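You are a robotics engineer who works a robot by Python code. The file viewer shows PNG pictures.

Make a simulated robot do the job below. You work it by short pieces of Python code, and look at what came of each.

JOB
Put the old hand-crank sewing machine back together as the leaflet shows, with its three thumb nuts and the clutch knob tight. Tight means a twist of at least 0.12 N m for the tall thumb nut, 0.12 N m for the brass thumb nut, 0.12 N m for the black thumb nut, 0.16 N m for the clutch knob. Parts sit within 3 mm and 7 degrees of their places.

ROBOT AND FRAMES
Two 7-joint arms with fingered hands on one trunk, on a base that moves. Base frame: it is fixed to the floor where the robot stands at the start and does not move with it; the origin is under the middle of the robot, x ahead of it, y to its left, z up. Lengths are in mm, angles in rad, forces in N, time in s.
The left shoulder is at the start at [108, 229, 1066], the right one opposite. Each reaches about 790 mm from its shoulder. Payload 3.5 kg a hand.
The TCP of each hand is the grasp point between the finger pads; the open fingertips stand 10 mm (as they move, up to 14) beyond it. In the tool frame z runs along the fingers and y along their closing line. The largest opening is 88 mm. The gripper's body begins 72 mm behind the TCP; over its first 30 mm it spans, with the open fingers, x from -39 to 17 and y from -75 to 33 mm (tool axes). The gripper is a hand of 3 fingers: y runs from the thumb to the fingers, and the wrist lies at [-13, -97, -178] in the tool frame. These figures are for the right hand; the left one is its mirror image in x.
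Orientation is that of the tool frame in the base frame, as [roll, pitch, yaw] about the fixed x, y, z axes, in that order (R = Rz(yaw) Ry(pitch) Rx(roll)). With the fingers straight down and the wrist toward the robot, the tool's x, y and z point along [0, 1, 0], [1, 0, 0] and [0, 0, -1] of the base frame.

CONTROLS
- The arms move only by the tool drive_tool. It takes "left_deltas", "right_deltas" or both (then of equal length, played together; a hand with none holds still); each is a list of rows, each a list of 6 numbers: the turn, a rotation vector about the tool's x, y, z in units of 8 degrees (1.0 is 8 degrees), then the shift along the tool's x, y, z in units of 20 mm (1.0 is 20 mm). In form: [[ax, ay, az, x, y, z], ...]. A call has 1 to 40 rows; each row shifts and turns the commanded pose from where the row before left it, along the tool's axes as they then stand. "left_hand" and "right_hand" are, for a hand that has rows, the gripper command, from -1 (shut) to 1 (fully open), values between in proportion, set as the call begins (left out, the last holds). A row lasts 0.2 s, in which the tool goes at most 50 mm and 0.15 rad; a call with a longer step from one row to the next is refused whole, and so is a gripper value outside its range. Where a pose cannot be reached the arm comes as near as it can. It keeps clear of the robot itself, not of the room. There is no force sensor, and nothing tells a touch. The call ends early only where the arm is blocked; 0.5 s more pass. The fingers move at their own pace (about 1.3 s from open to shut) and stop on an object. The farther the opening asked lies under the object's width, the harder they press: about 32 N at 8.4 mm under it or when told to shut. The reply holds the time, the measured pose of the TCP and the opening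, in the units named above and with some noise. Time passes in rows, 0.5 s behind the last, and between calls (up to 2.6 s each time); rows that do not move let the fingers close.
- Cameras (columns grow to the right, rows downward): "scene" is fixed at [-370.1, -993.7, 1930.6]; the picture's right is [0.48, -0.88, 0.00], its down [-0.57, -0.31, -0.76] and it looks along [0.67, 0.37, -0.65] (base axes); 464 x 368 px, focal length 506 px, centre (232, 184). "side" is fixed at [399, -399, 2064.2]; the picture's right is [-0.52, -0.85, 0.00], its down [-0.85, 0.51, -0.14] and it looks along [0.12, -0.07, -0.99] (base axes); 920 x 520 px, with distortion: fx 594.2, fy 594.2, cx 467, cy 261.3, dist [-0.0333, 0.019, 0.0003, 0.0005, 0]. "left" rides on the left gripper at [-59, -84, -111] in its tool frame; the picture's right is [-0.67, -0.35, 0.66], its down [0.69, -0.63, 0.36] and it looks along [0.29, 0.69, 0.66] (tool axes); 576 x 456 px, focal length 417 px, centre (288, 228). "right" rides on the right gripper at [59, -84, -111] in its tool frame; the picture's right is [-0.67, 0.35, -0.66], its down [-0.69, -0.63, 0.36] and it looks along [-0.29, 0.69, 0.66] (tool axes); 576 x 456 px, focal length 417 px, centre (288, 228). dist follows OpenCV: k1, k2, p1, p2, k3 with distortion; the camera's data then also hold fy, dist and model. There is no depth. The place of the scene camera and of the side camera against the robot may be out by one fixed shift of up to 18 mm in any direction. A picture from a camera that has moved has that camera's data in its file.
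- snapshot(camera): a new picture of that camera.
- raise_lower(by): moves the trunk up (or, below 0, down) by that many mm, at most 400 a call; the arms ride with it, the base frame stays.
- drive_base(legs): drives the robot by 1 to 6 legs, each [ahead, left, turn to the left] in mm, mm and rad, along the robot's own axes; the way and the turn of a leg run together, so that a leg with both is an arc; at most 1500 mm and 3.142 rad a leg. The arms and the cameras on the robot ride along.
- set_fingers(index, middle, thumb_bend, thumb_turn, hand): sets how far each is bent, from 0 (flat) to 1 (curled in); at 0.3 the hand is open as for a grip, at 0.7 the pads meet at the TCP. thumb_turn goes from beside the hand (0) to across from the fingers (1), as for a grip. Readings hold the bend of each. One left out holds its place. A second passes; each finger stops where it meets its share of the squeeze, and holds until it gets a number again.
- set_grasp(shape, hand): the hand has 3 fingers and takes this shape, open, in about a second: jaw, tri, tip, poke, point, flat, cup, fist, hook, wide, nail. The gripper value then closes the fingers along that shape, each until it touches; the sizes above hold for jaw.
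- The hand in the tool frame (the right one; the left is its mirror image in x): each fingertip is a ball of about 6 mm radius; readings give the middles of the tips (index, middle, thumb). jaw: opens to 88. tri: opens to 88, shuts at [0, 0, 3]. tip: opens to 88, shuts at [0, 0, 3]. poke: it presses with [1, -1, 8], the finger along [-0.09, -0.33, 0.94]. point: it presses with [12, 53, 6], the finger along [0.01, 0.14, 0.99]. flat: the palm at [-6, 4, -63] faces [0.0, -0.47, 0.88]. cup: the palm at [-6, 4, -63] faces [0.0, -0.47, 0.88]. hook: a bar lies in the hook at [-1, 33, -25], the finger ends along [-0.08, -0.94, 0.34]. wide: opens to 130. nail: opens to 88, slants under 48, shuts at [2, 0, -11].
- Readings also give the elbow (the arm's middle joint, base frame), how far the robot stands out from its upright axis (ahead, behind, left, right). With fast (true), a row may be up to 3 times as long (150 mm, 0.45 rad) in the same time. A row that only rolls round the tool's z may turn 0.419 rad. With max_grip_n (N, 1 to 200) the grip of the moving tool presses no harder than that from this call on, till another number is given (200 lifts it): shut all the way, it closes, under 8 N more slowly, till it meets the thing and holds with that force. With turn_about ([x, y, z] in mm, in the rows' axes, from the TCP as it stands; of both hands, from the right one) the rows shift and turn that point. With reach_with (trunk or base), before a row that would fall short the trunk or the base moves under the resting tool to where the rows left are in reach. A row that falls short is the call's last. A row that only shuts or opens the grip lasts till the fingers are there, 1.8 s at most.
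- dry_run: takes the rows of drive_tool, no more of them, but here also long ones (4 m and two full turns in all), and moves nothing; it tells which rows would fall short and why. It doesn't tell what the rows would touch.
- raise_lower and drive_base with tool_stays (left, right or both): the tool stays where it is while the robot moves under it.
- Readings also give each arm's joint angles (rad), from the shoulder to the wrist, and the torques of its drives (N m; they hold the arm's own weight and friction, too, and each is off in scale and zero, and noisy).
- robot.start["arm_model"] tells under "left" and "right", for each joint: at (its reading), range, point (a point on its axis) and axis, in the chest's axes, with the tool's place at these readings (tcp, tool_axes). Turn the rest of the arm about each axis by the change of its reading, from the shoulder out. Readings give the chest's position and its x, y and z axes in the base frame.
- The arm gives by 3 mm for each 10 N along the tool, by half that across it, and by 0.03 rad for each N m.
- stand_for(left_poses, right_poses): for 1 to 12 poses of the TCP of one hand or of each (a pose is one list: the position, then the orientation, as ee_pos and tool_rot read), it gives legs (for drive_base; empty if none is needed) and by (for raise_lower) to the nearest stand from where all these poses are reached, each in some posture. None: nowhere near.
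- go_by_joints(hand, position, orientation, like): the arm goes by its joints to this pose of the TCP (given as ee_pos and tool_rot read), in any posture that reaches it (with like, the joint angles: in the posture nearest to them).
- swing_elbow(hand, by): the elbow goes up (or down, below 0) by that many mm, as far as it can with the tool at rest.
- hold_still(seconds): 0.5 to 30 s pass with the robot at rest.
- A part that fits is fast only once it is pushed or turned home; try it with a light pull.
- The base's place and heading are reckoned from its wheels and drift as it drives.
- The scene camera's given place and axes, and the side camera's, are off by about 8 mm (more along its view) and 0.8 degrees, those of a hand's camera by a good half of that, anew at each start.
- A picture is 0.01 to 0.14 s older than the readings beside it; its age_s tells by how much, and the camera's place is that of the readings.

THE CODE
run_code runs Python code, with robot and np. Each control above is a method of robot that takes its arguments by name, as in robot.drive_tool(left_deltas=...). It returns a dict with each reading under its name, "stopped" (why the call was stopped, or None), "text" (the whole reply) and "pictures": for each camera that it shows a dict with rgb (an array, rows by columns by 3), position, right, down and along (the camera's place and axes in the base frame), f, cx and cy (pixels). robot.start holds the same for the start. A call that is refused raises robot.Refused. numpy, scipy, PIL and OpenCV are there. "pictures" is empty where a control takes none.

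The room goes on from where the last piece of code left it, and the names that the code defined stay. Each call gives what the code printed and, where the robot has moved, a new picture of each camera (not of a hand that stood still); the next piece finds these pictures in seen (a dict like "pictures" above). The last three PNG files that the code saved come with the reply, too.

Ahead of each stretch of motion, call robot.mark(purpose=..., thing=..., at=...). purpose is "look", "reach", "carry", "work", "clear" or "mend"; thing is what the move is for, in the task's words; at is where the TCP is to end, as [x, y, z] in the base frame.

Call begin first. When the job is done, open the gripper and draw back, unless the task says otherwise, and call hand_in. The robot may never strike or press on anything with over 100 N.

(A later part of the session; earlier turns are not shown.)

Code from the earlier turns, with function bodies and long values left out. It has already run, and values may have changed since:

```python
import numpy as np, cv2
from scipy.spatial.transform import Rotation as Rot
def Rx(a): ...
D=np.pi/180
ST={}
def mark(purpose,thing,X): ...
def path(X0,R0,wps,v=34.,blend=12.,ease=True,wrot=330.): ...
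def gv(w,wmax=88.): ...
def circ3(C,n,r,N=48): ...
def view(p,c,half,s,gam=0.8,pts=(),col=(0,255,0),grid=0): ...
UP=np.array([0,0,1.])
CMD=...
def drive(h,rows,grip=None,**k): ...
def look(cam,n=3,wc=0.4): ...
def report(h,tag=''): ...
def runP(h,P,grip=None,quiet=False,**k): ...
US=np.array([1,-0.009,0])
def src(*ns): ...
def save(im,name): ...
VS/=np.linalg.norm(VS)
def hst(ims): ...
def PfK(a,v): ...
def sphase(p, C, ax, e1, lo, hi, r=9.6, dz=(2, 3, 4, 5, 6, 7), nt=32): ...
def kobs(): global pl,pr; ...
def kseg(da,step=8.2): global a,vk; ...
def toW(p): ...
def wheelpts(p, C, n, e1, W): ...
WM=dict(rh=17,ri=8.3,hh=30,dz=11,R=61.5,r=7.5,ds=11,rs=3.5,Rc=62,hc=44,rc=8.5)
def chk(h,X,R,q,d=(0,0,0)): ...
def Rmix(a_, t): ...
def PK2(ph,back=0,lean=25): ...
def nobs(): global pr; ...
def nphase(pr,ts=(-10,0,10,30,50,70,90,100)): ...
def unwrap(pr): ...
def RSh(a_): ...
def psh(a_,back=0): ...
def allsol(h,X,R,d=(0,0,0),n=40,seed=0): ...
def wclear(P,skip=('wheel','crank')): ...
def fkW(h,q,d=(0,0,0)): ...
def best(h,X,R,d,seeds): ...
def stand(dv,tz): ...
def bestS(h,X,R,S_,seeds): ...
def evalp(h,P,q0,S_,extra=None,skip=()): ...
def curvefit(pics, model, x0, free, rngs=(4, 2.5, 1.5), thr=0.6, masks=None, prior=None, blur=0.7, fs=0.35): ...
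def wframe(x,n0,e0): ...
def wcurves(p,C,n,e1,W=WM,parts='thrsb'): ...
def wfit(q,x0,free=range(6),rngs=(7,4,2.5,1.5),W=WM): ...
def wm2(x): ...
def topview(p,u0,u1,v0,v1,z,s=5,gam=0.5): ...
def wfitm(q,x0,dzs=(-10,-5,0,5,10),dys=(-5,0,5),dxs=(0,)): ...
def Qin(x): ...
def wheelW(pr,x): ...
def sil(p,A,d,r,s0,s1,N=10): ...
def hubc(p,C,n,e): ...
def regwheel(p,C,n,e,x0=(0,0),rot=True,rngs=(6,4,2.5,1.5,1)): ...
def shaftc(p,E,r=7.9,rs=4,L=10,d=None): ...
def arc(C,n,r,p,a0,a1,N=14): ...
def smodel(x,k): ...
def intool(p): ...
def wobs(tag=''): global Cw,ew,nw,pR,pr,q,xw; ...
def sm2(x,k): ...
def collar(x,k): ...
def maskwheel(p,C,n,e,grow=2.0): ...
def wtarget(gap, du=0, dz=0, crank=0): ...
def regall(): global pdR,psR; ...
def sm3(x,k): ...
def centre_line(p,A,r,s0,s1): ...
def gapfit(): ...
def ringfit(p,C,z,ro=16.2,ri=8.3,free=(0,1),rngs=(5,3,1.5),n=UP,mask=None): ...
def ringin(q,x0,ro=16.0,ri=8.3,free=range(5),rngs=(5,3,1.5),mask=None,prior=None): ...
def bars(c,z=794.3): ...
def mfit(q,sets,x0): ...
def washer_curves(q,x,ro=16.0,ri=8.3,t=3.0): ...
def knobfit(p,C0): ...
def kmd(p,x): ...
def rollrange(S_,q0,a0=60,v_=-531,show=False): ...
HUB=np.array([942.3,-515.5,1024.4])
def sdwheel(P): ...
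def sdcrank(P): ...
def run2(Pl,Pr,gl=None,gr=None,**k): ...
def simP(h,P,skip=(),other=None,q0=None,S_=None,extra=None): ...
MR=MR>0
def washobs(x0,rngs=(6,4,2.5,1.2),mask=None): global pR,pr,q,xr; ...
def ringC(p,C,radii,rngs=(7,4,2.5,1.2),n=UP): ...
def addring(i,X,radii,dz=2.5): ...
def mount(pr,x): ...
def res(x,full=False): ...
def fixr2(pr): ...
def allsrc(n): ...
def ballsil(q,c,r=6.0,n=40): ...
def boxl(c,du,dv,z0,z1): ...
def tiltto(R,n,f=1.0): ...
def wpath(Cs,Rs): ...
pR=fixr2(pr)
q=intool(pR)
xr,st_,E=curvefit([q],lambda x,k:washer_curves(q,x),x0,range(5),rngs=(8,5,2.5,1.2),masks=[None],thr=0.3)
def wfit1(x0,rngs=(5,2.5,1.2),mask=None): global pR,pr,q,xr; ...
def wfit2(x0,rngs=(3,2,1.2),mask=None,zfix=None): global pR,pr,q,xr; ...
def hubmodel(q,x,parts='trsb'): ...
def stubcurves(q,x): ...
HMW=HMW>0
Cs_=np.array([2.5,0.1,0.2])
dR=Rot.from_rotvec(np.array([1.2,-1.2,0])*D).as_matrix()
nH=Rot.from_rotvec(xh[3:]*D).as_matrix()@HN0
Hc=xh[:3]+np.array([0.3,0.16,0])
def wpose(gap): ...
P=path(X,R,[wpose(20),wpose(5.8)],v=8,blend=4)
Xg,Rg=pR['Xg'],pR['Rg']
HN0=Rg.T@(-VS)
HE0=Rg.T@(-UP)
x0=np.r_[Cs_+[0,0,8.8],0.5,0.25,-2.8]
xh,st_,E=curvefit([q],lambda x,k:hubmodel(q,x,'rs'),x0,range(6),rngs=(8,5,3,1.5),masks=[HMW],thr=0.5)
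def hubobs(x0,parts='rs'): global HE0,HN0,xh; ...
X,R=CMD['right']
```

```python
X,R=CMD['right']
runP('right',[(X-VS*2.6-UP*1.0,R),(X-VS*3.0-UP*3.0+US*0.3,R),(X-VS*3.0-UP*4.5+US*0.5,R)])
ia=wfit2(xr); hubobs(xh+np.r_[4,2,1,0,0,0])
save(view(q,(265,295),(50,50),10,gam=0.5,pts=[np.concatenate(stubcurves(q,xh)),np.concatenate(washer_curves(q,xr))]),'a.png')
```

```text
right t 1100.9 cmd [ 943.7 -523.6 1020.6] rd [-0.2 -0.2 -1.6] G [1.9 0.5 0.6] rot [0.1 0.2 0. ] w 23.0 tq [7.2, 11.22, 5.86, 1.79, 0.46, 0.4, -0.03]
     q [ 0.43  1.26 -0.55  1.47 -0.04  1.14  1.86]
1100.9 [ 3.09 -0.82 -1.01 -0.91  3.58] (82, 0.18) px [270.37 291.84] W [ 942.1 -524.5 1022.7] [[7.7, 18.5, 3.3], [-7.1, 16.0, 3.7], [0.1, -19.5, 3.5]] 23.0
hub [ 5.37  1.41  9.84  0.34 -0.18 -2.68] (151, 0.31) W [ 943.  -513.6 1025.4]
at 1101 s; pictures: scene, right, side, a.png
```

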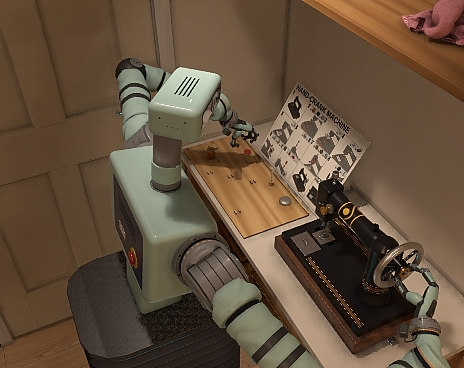

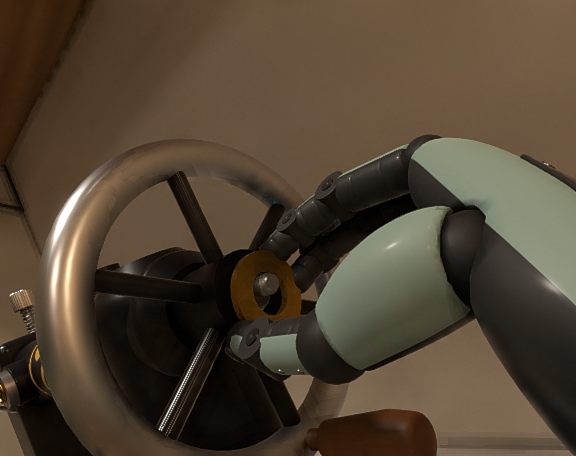

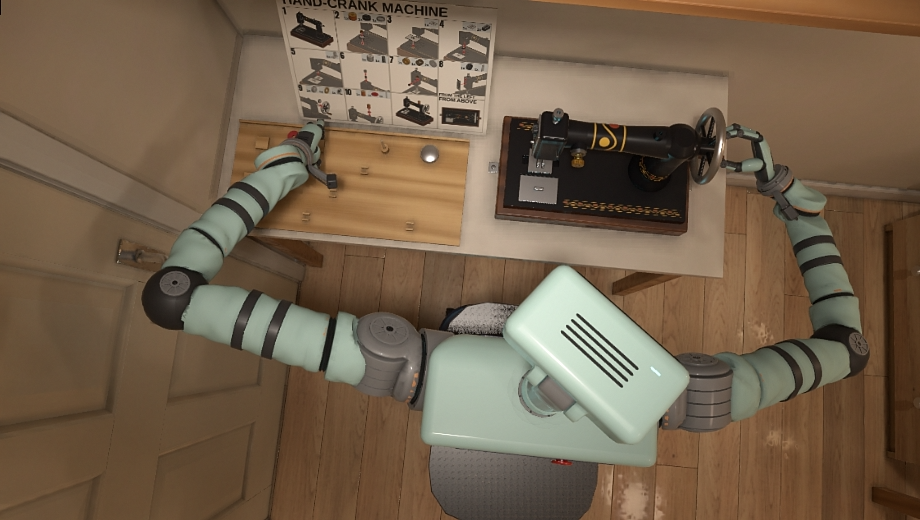

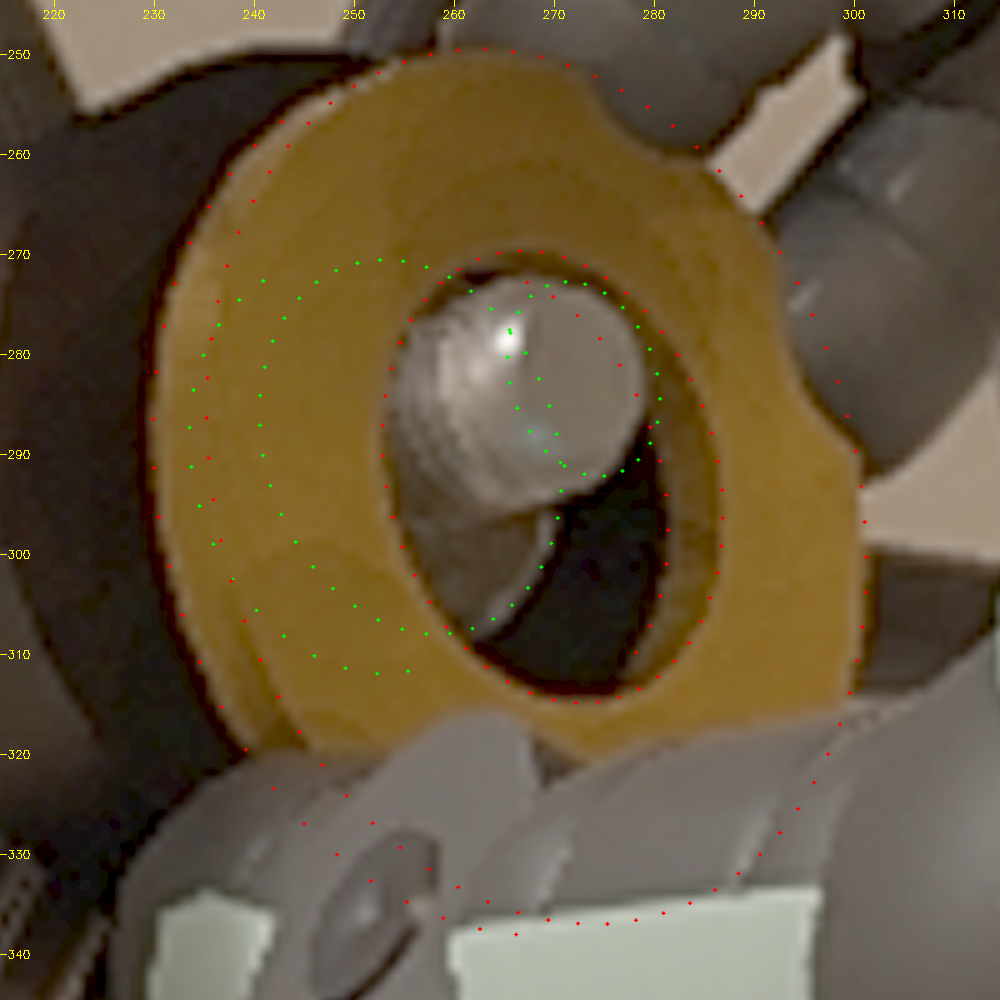

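```python
X,R=CMD['right']
runP('right',[(X+VS*1.8-UP*0.7+US*0.3,R)],quiet=True)
ia=wfit2(xr); hubobs(xh-np.r_[0,0,1,0,0,0])
drive('right',[[0]*6],grip=gv(35)); report('right')
ib=wfit2(xr,rngs=(6,4,2,1.2),mask=MR); hubobs(xh)
save(hst([view(q,(265,295),(70,70),7,gam=0.5,pts=[np.concatenate(stubcurves(q,xh)),np.concatenate(washer_curves(q,xr))]),ia]),'a.png')
```

```text
1101.4 [ 3.07 -0.72 -0.82 -0.74  2.56] (74, 0.15) px [270.16 291.8 ] W [ 942.9 -523.5 1022.3] [[7.7, 18.5, 3.3], [-7.1, 16.0, 3.7], [0.1, -19.5, 3.5]] 23.1
hub [ 6.02  1.13  9.04  0.35 -0.22 -2.69] (151, 0.28) W [ 943.1 -513.6 1025.5]
right t 1102.5 cmd [ 944.  -521.8 1019.9] rd [ 1.5 -1.4  0.4] G [ 1.4 -0.3 -0.1] rot [ 0.   0.2 -0. ] w 33.2 tq [7.8, 11.63, 5.72, 1.51, 0.39, 0.44, 0.01]
1102.5 [ 2.22 -1.15 -2.14  1.84  1.93] (108, 0.19) px [273.61 293.26] W [ 942.9 -524.5 1021.4] [[8.0, 23.8, 3.2], [-6.6, 23.8, 2.5], [0.5, -25.3, 3.1]] 33.2
hub [ 6.02  1.07  8.39  0.34 -0.13 -2.71] (156, 0.3) W [ 943.1 -513.8 1025.5]
at 1103 s; pictures: scene, right, side, a.png
```

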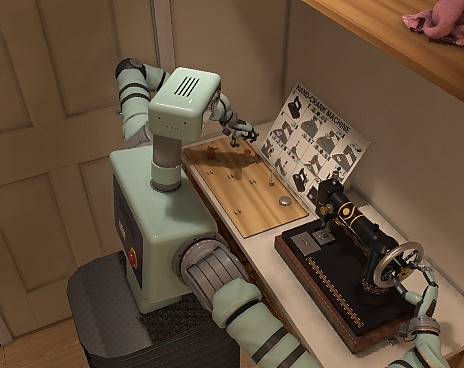

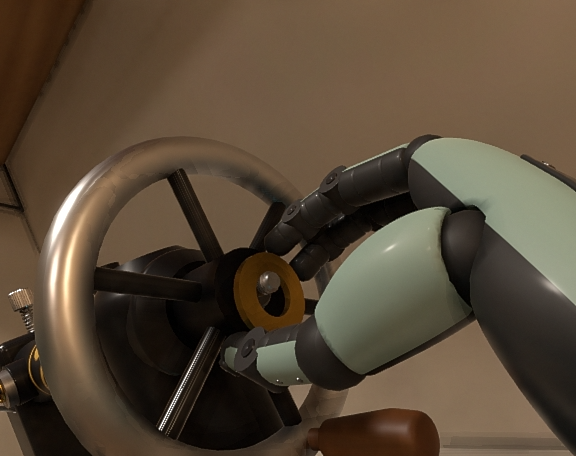

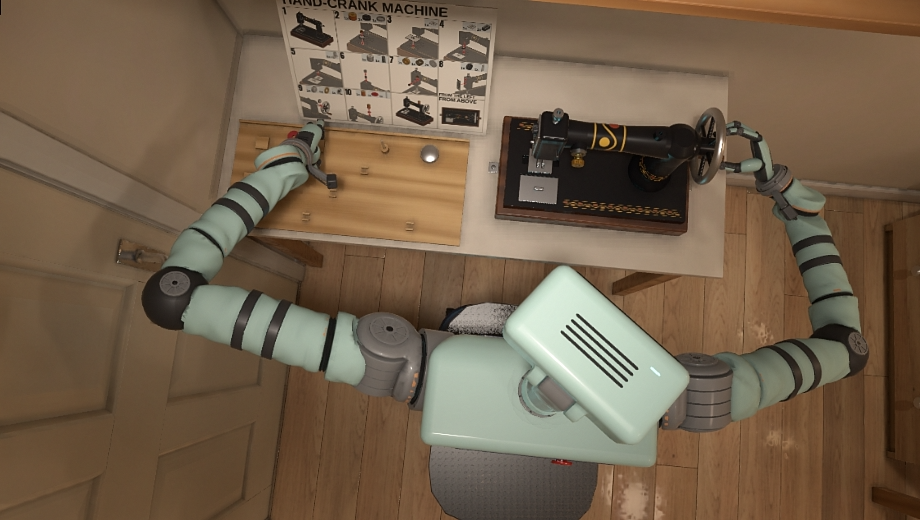

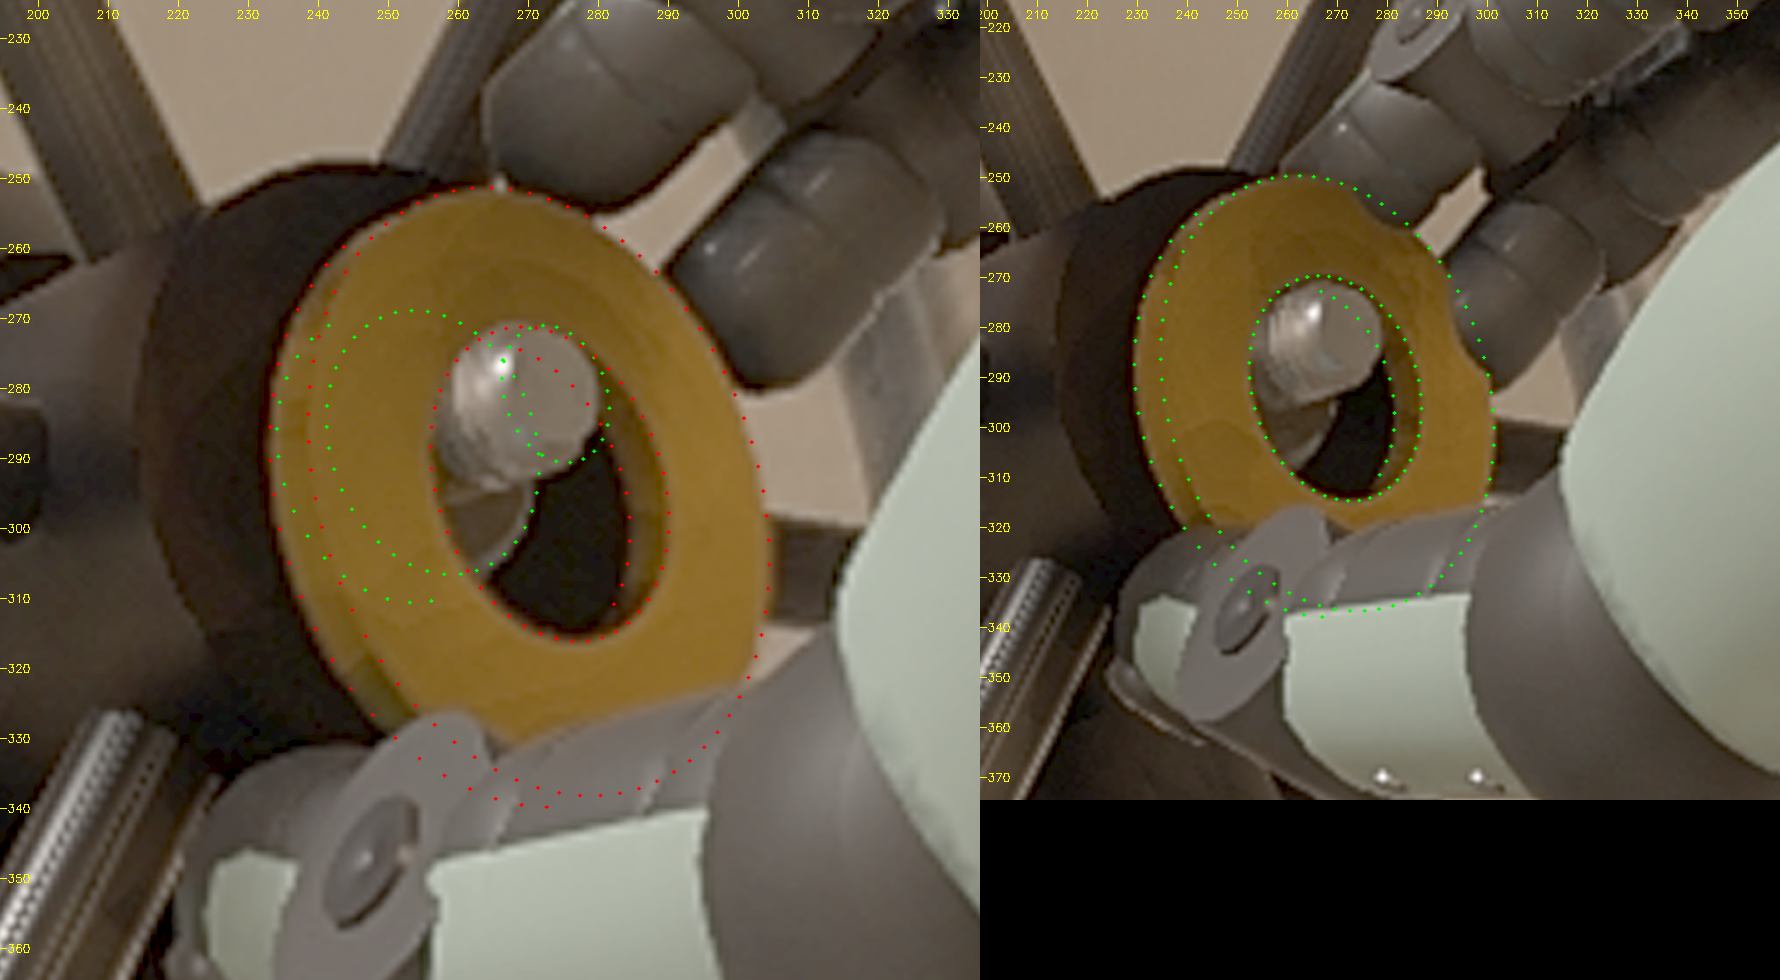

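```python
X,R=CMD['right']; Xw0=X.copy()
mark('work','brass washer',X+UP*4.5)
runP('right',[(X-VS*5,R),(X-VS*11,R),(X-VS*13.3,R)],quiet=True)
drive('right',[[0]*6],grip=gv(13.5),max_grip_n=15); report('right')
pr=look('right'); pR=fixr2(pr); q=intool(pR); hubobs(xh+np.r_[0,0,13,0,0,0]); print(ST['right_fingertips'])
xr,st_,E=curvefit([q],lambda x,k:washer_curves(q,x),xr+np.r_[0,0,13,0,0],range(3),rngs=(3,2,1.2),masks=[None],thr=0.3); print(xr.round(2),st_,(pR['Xg']+pR['Rg']@xr[:3]).round(1))
save(view(q,(255,300),(70,70),8,gam=0.5,pts=[np.concatenate(stubcurves(q,xh)),np.concatenate(washer_curves(q,xr))]),'a.png')
```

```text
right t 1104.8 cmd [ 943.9 -535.1 1019.9] rd [ 1.8  0.1 -0.8] G [ 2.2 -0.2 -0.3] rot [ 0.   0.2 -0. ] w 13.3 tq [7.58, 11.76, 5.78, 1.61, 0.4, 0.44, 0.02]
hub [ 6.62  1.16 22.14  0.25 -0.08 -2.67] (171, 0.29) W [ 943.  -512.8 1025.3]
[[6.8, 13.4, 2.9], [-6.7, 12.3, 2.9], [0.1, -13.7, 3.3]]
[ 2.58 -0.97 11.85  1.84  1.93] (112, 0.21) [ 943.1 -523.3 1021.1]
at 1105 s; pictures: scene, right, side, a.png
```

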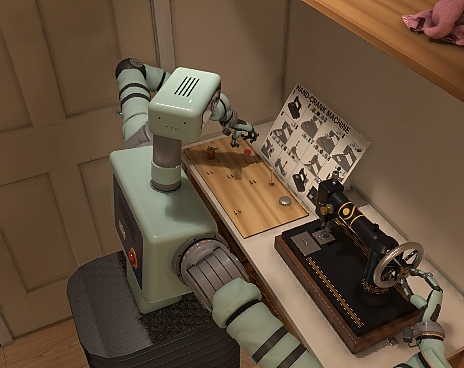

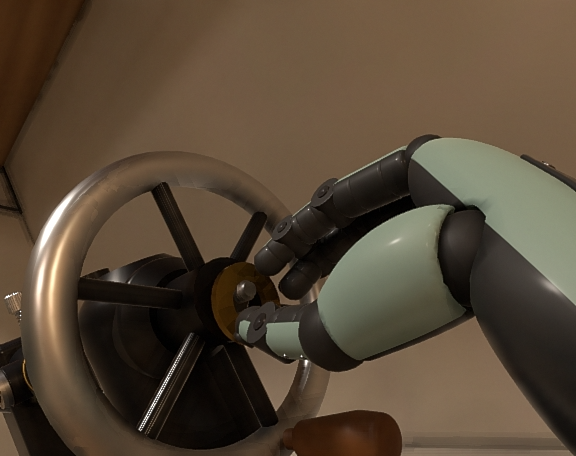

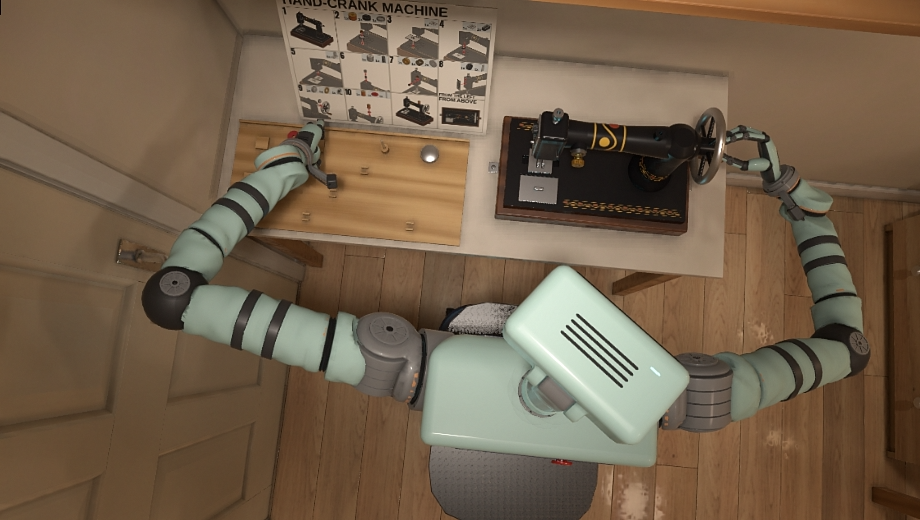

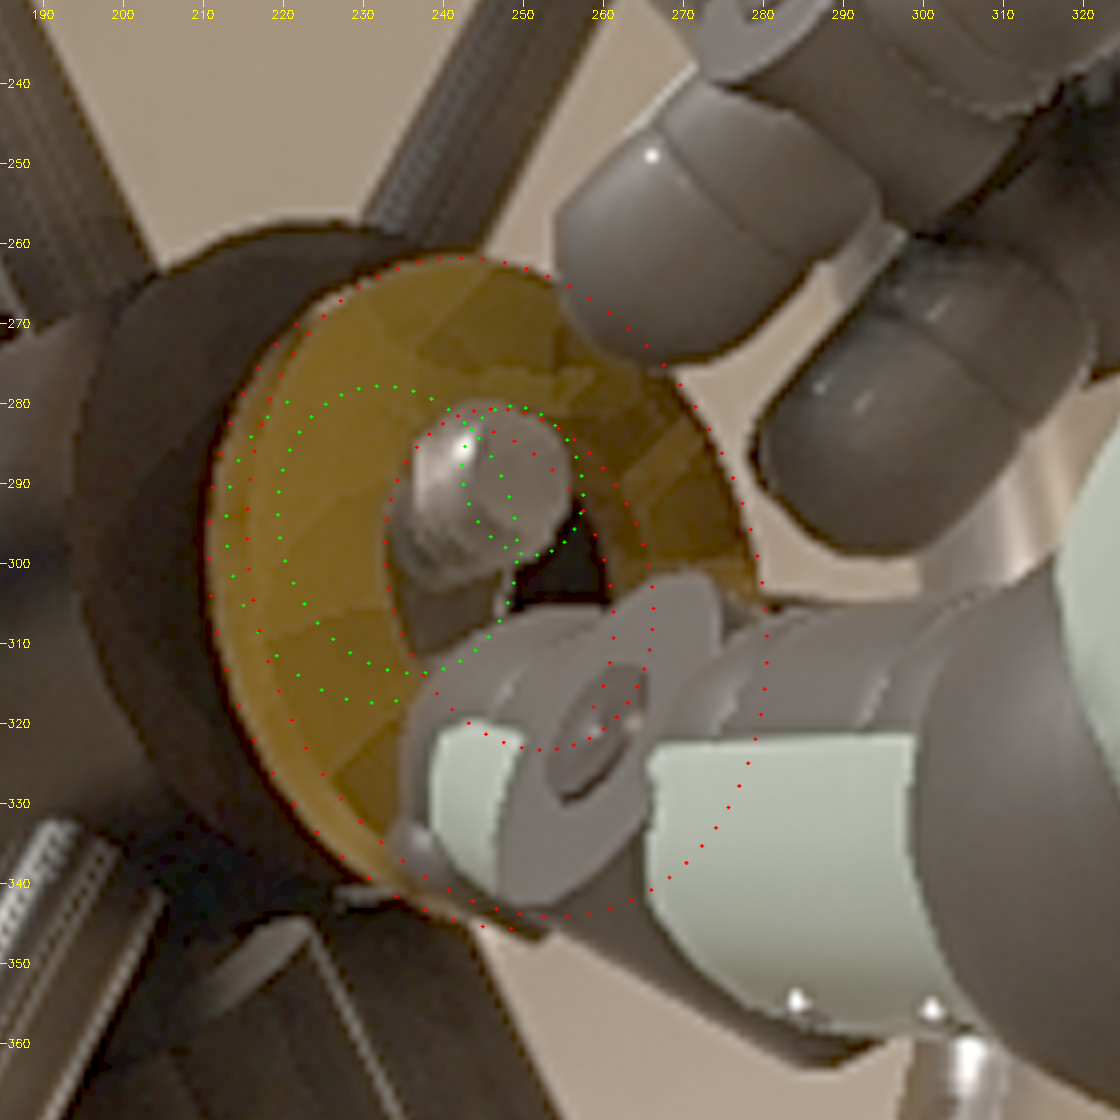

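```python
X,R=CMD['right']
runP('right',[(X+VS*d_+R@np.array([0.5,0,0]),R) for d_ in(2.5,4.5,6.5,8.3)])
MF=np.zeros((456,576),np.uint8)
cv2.fillPoly(MF,[np.array([(252,255),(272,235),(330,180),(576,130),(576,456),(300,370),(252,349),(232,338),(235,312),(250,303),(268,299),(279,295),(276,284),(268,278),(255,273)])],1); MF=MF>0
def both(dz,dx=(0,0),mask=MF,fw=range(5)):
    global pr,pR,q,xr
    pr=look('right'); pR=fixr2(pr); q=intool(pR); hubobs(xh+np.r_[dx[0],dx[1],dz,0,0,0]); print(ST['right_fingertips'])
def wash(x0,mask=MF,fw=range(5),rngs=(4,2.5,1.2)):
    global xr
    xr,st_,E=curvefit([q],lambda x,k:washer_curves(q,x),x0,fw,rngs=rngs,masks=[mask],thr=0.3); print('washer',xr.round(2),st_,(pR['Xg']+pR['Rg']@xr[:3]).round(1),'rel',(pR['Rg']@(xr[:3]-xh[:3])).round(1))
    return view(q,(262,298),(65,65),8,gam=0.5,pts=[np.concatenate(stubcurves(q,xh)),np.concatenate(washer_curves(q,xr))])
both(-8.3)
save(wash(np.r_[xr[:2]-[0.5,0],xh[2]-6.5,0,0]),'a.png')
```

```text
right t 1106.1 cmd [ 943.8 -526.8 1020.4] rd [ 1.6 -2.3 -1.3] G [ 2.2 -1.6 -1.1] rot [ 0.1  0.2 -0. ] w 13.0 tq [7.24, 10.41, 5.07, 2.24, 0.01, 0.35, -0.03]
     q [ 0.43  1.26 -0.55  1.45 -0.04  1.16  1.86]
hub [ 6.31  1.02 15.03  0.35 -0.05 -2.63] (157, 0.29) W [ 942.9 -512.8 1025.3]
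[[8.0, 13.4, 2.9], [-7.3, 12.3, 3.4], [0.1, -13.7, 3.3]]
washer [ 1.88 -0.5   9.16  0.24  2.88] (65, 0.18) [ 943.6 -518.8 1020.8] rel [ 0.7 -6.  -4.5]
at 1106 s; pictures: scene, right, side, a.png
```

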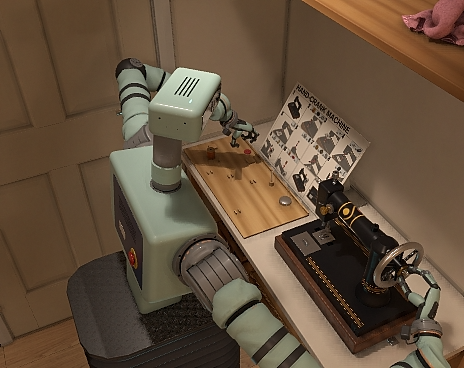

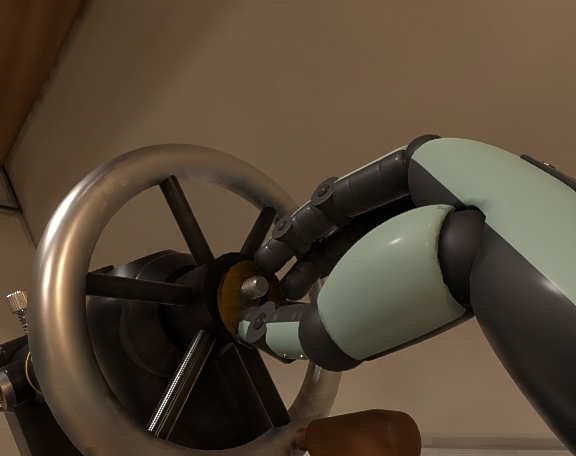

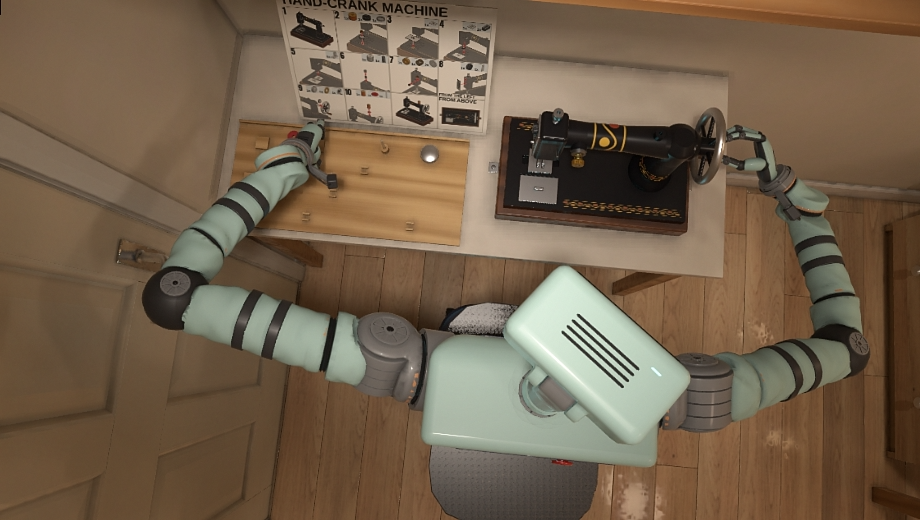

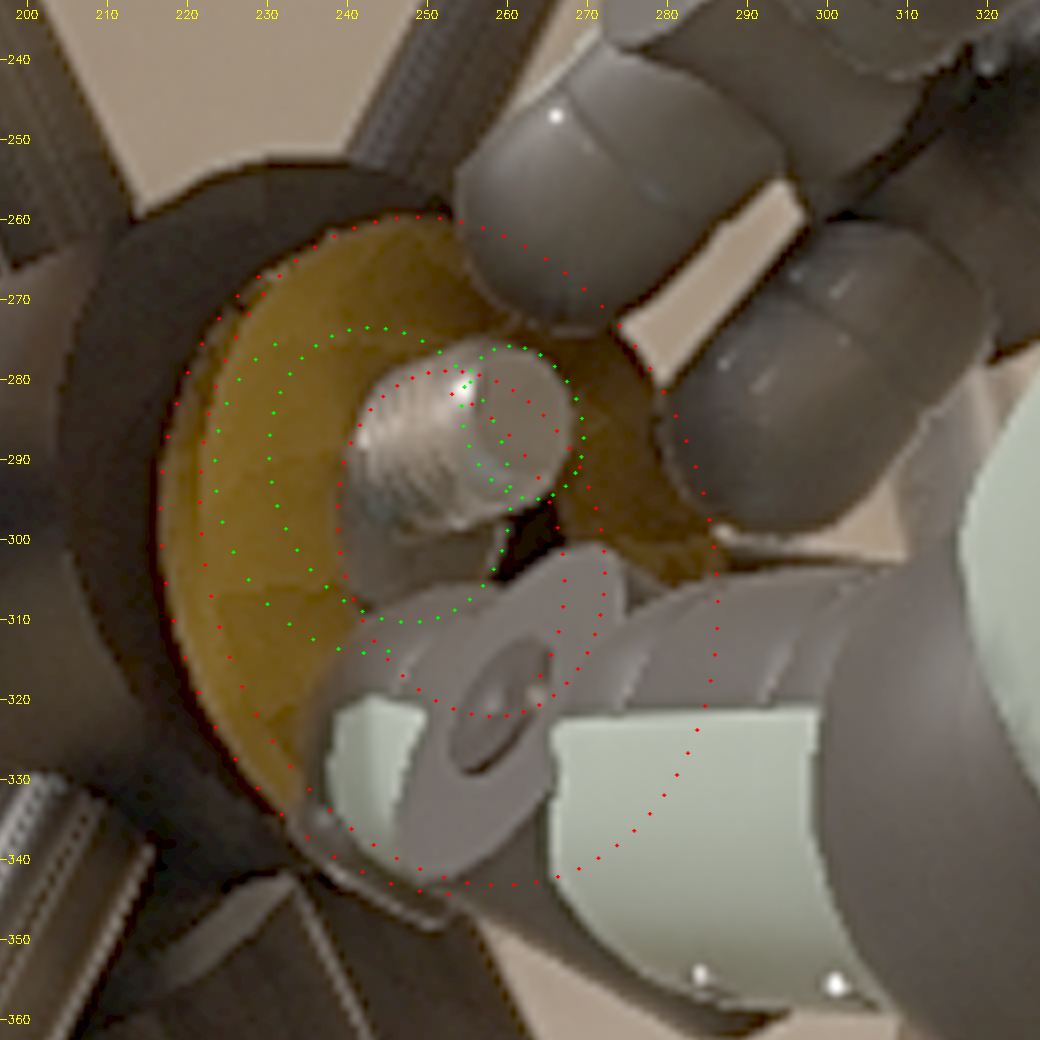

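```python
X,R=CMD['right']
runP('right',[(X+UP*u_+VS*d_-US*0.3*u_/5,R) for u_,d_ in((1.2,0.3),(2.4,0.6),(3.5,0.8),(4.4,1.0),(5.1,1.2))])
both(-2,(-4.4,-2.3))
save(wash(np.r_[xr[:2],xr[2],0,0]),'a.png')
```

```text
right t 1107.4 cmd [ 943.5 -525.6 1025.5] rd [ 0.8 -1.9 -1.2] G [ 1.9 -3.1  0.9] rot [ 0.1  0.2 -0. ] w 13.2 tq [9.2, 10.99, 6.01, 3.51, 0.43, 0.72, 0.06]
     q [ 0.43  1.27 -0.54  1.46 -0.03  1.15  1.87]
hub [ 1.94 -0.98 14.33  0.64  0.27 -2.9 ] (150, 0.41) W [ 942.5 -512.8 1026.3]
[[7.4, 11.9, 3.7], [-7.3, 12.3, 3.4], [-0.6, -13.9, 3.4]]
washer [  9.82 -14.32 -11.55  17.58 -14.07] (35, 0.25) [ 927.  -538.6 1027.7] rel [-15.5 -25.9   1.4]
at 1108 s; pictures: scene, right, side, a.png
```

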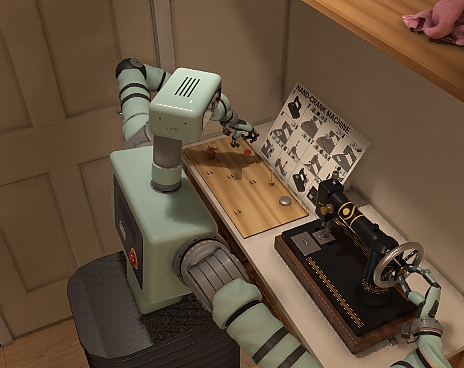

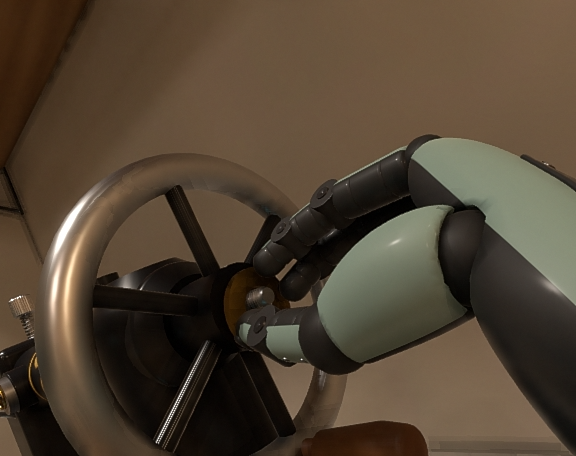

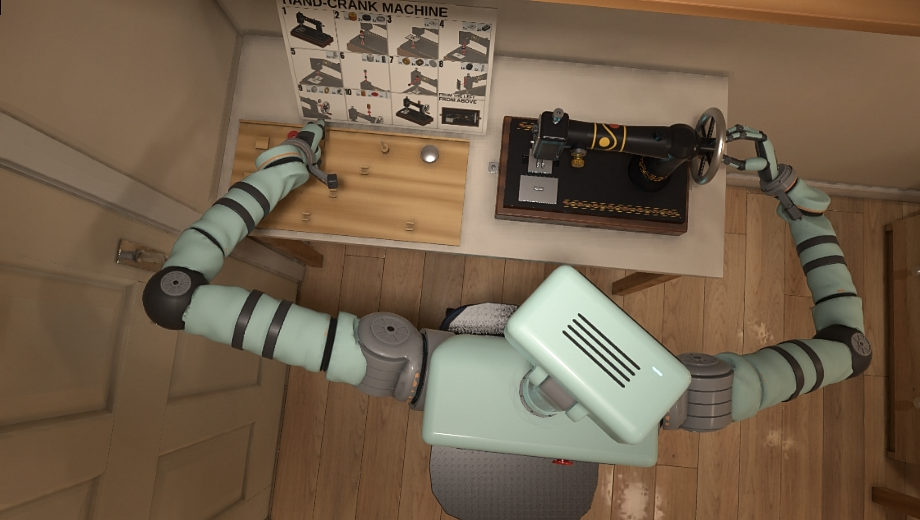

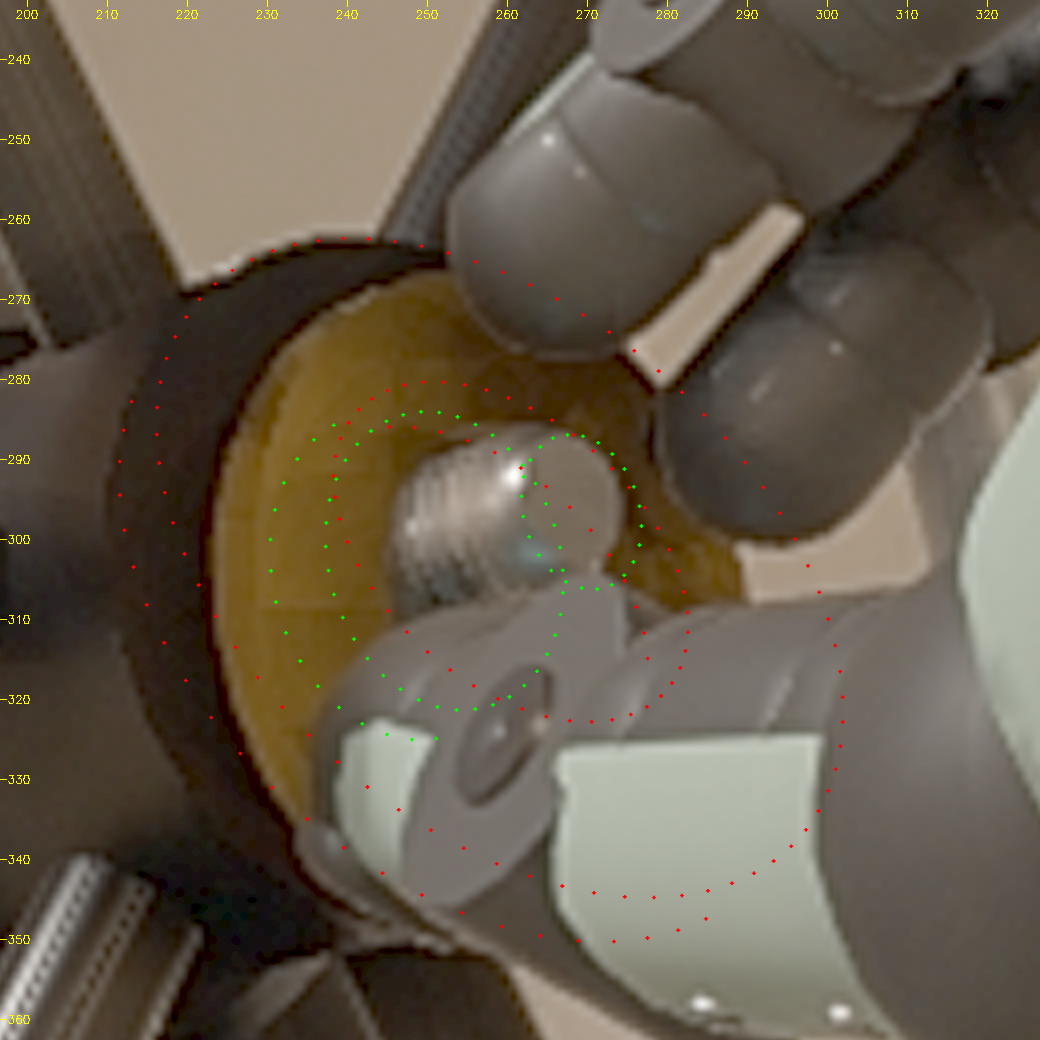

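```python
MF2=np.roll(MF,3,0)|MF
xr=np.r_[xh[:3]+pR['Rg'].T@np.array([0.3,-5.8,-3.5]),0,2]
ia=wash(xr,mask=MF2,fw=range(3),rngs=(3,2,1.2)); ib=wash(xr,mask=MF2,rngs=(2,1.2))
save(hst([ib,view(q,(262,298),(50,50),9,gam=0.4)]),'a.png')
```

```text
washer [ 0.36 -4.67  3.16  0.    2.  ] (51, 0.23) [ 940.  -524.  1023.5] rel [ -2.5 -11.3  -2.8]
washer [ 1.31 -6.49  0.49  2.08  0.9 ] (45, 0.19) [ 937.9 -526.7 1023.5] rel [ -4.6 -13.9  -2.8]
at 1108 s; pictures: a.png
```

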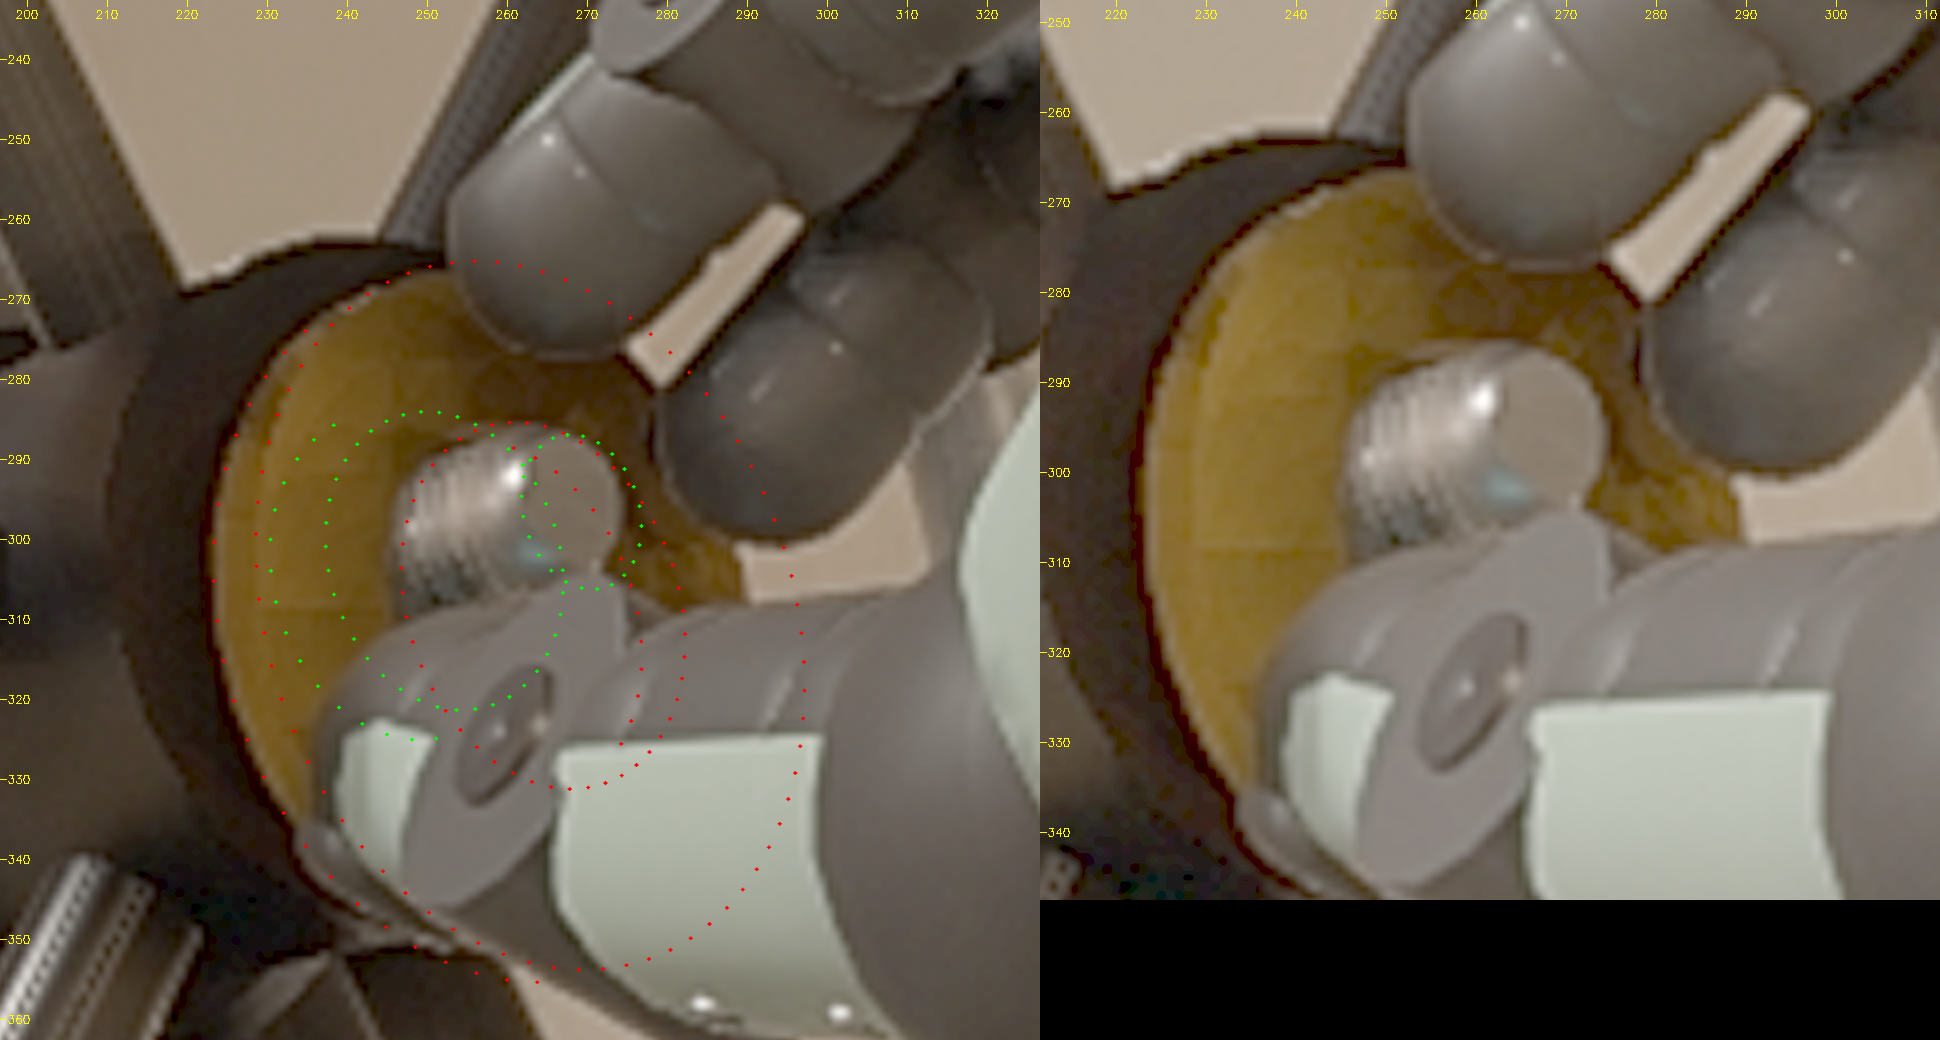

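```python
best=[]
for tx,ty in((0,0),(5,5),(-5,5),(5,-5),(0,8),(8,3)):
    x0=np.r_[-0.8,-2.0,9.0,tx,ty]
    x_,st_,E=curvefit([q],lambda x,k:washer_curves(q,x),x0,range(5),rngs=(3.5,2,1.2),masks=[MF2],thr=0.3,prior=[3,3,0.3,10,10])
    print(x_.round(2),st_,'rel',(pR['Rg']@(x_[:3]-xh[:3])).round(1),'n',(pR['Rg']@Rot.from_rotvec(np.array([x_[3],x_[4],0])*D).as_matrix()@np.array([0,0,-1.])).round(3)); best.append((st_[0]/(0.2+st_[1]),x_))
xr=max(best,key=lambda b:b[0])[1]
save(view(q,(262,298),(65,65),8,gam=0.5,pts=[np.concatenate(stubcurves(q,xh)),np.concatenate(washer_curves(q,xr))]),'a.png')
X,R=CMD['right']
for a_ in(30,15,5,0,-8):
    for tl in(0,-10):
        Rn=RSh(a_)@Rx(tl*D); P=path(X,R,[(X-VS*8,R),(X-VS*8-UP*6,Rn),(X-UP*6,Rn)],v=30)
        print(a_,tl); simP('right',P,skip=('shaft','board'))
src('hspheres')
```

```text
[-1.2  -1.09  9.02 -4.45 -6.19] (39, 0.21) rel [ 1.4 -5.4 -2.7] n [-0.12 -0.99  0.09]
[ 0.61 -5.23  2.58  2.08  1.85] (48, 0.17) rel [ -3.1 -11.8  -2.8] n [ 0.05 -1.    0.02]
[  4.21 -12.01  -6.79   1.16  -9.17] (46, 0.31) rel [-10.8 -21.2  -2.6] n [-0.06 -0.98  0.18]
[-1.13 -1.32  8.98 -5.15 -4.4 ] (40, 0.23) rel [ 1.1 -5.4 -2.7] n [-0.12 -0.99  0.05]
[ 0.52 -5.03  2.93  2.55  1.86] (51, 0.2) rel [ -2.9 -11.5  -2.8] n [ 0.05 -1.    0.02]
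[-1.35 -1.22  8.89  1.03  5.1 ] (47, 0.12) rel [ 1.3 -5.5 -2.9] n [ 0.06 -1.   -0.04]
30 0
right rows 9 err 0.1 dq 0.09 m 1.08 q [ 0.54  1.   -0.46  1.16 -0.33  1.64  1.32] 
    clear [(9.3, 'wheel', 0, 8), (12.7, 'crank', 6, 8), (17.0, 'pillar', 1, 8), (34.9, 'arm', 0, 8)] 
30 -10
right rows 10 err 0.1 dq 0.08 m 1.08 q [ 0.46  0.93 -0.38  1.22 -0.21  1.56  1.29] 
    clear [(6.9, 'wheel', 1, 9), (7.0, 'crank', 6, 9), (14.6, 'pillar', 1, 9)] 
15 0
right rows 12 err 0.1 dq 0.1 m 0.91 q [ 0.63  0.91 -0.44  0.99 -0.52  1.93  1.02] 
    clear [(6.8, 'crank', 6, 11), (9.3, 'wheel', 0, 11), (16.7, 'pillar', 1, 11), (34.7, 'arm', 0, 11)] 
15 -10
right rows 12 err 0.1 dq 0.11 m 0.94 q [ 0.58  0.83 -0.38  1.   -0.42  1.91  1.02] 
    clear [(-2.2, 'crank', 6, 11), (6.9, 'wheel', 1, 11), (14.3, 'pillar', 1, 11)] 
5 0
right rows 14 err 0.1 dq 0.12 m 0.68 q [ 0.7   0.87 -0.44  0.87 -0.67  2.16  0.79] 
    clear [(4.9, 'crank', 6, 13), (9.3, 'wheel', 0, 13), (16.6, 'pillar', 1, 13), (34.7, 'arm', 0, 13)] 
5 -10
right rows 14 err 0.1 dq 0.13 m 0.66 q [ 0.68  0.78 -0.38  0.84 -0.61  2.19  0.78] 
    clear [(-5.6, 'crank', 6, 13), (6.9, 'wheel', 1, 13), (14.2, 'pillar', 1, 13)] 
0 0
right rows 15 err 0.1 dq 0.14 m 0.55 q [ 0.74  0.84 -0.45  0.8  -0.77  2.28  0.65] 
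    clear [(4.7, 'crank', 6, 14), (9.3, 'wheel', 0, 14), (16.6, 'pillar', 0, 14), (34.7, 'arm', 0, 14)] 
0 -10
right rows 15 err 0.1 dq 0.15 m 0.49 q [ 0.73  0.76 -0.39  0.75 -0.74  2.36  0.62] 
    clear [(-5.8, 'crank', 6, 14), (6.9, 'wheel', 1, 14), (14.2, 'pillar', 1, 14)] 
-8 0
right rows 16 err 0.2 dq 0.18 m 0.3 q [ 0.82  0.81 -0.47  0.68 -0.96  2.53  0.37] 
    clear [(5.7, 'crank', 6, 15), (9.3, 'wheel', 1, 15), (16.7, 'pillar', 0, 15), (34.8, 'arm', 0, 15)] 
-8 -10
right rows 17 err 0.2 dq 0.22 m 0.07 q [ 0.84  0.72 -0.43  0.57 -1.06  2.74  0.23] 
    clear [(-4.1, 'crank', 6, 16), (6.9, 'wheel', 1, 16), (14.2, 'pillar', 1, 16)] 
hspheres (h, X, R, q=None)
at 1108 s; pictures: a.png
```

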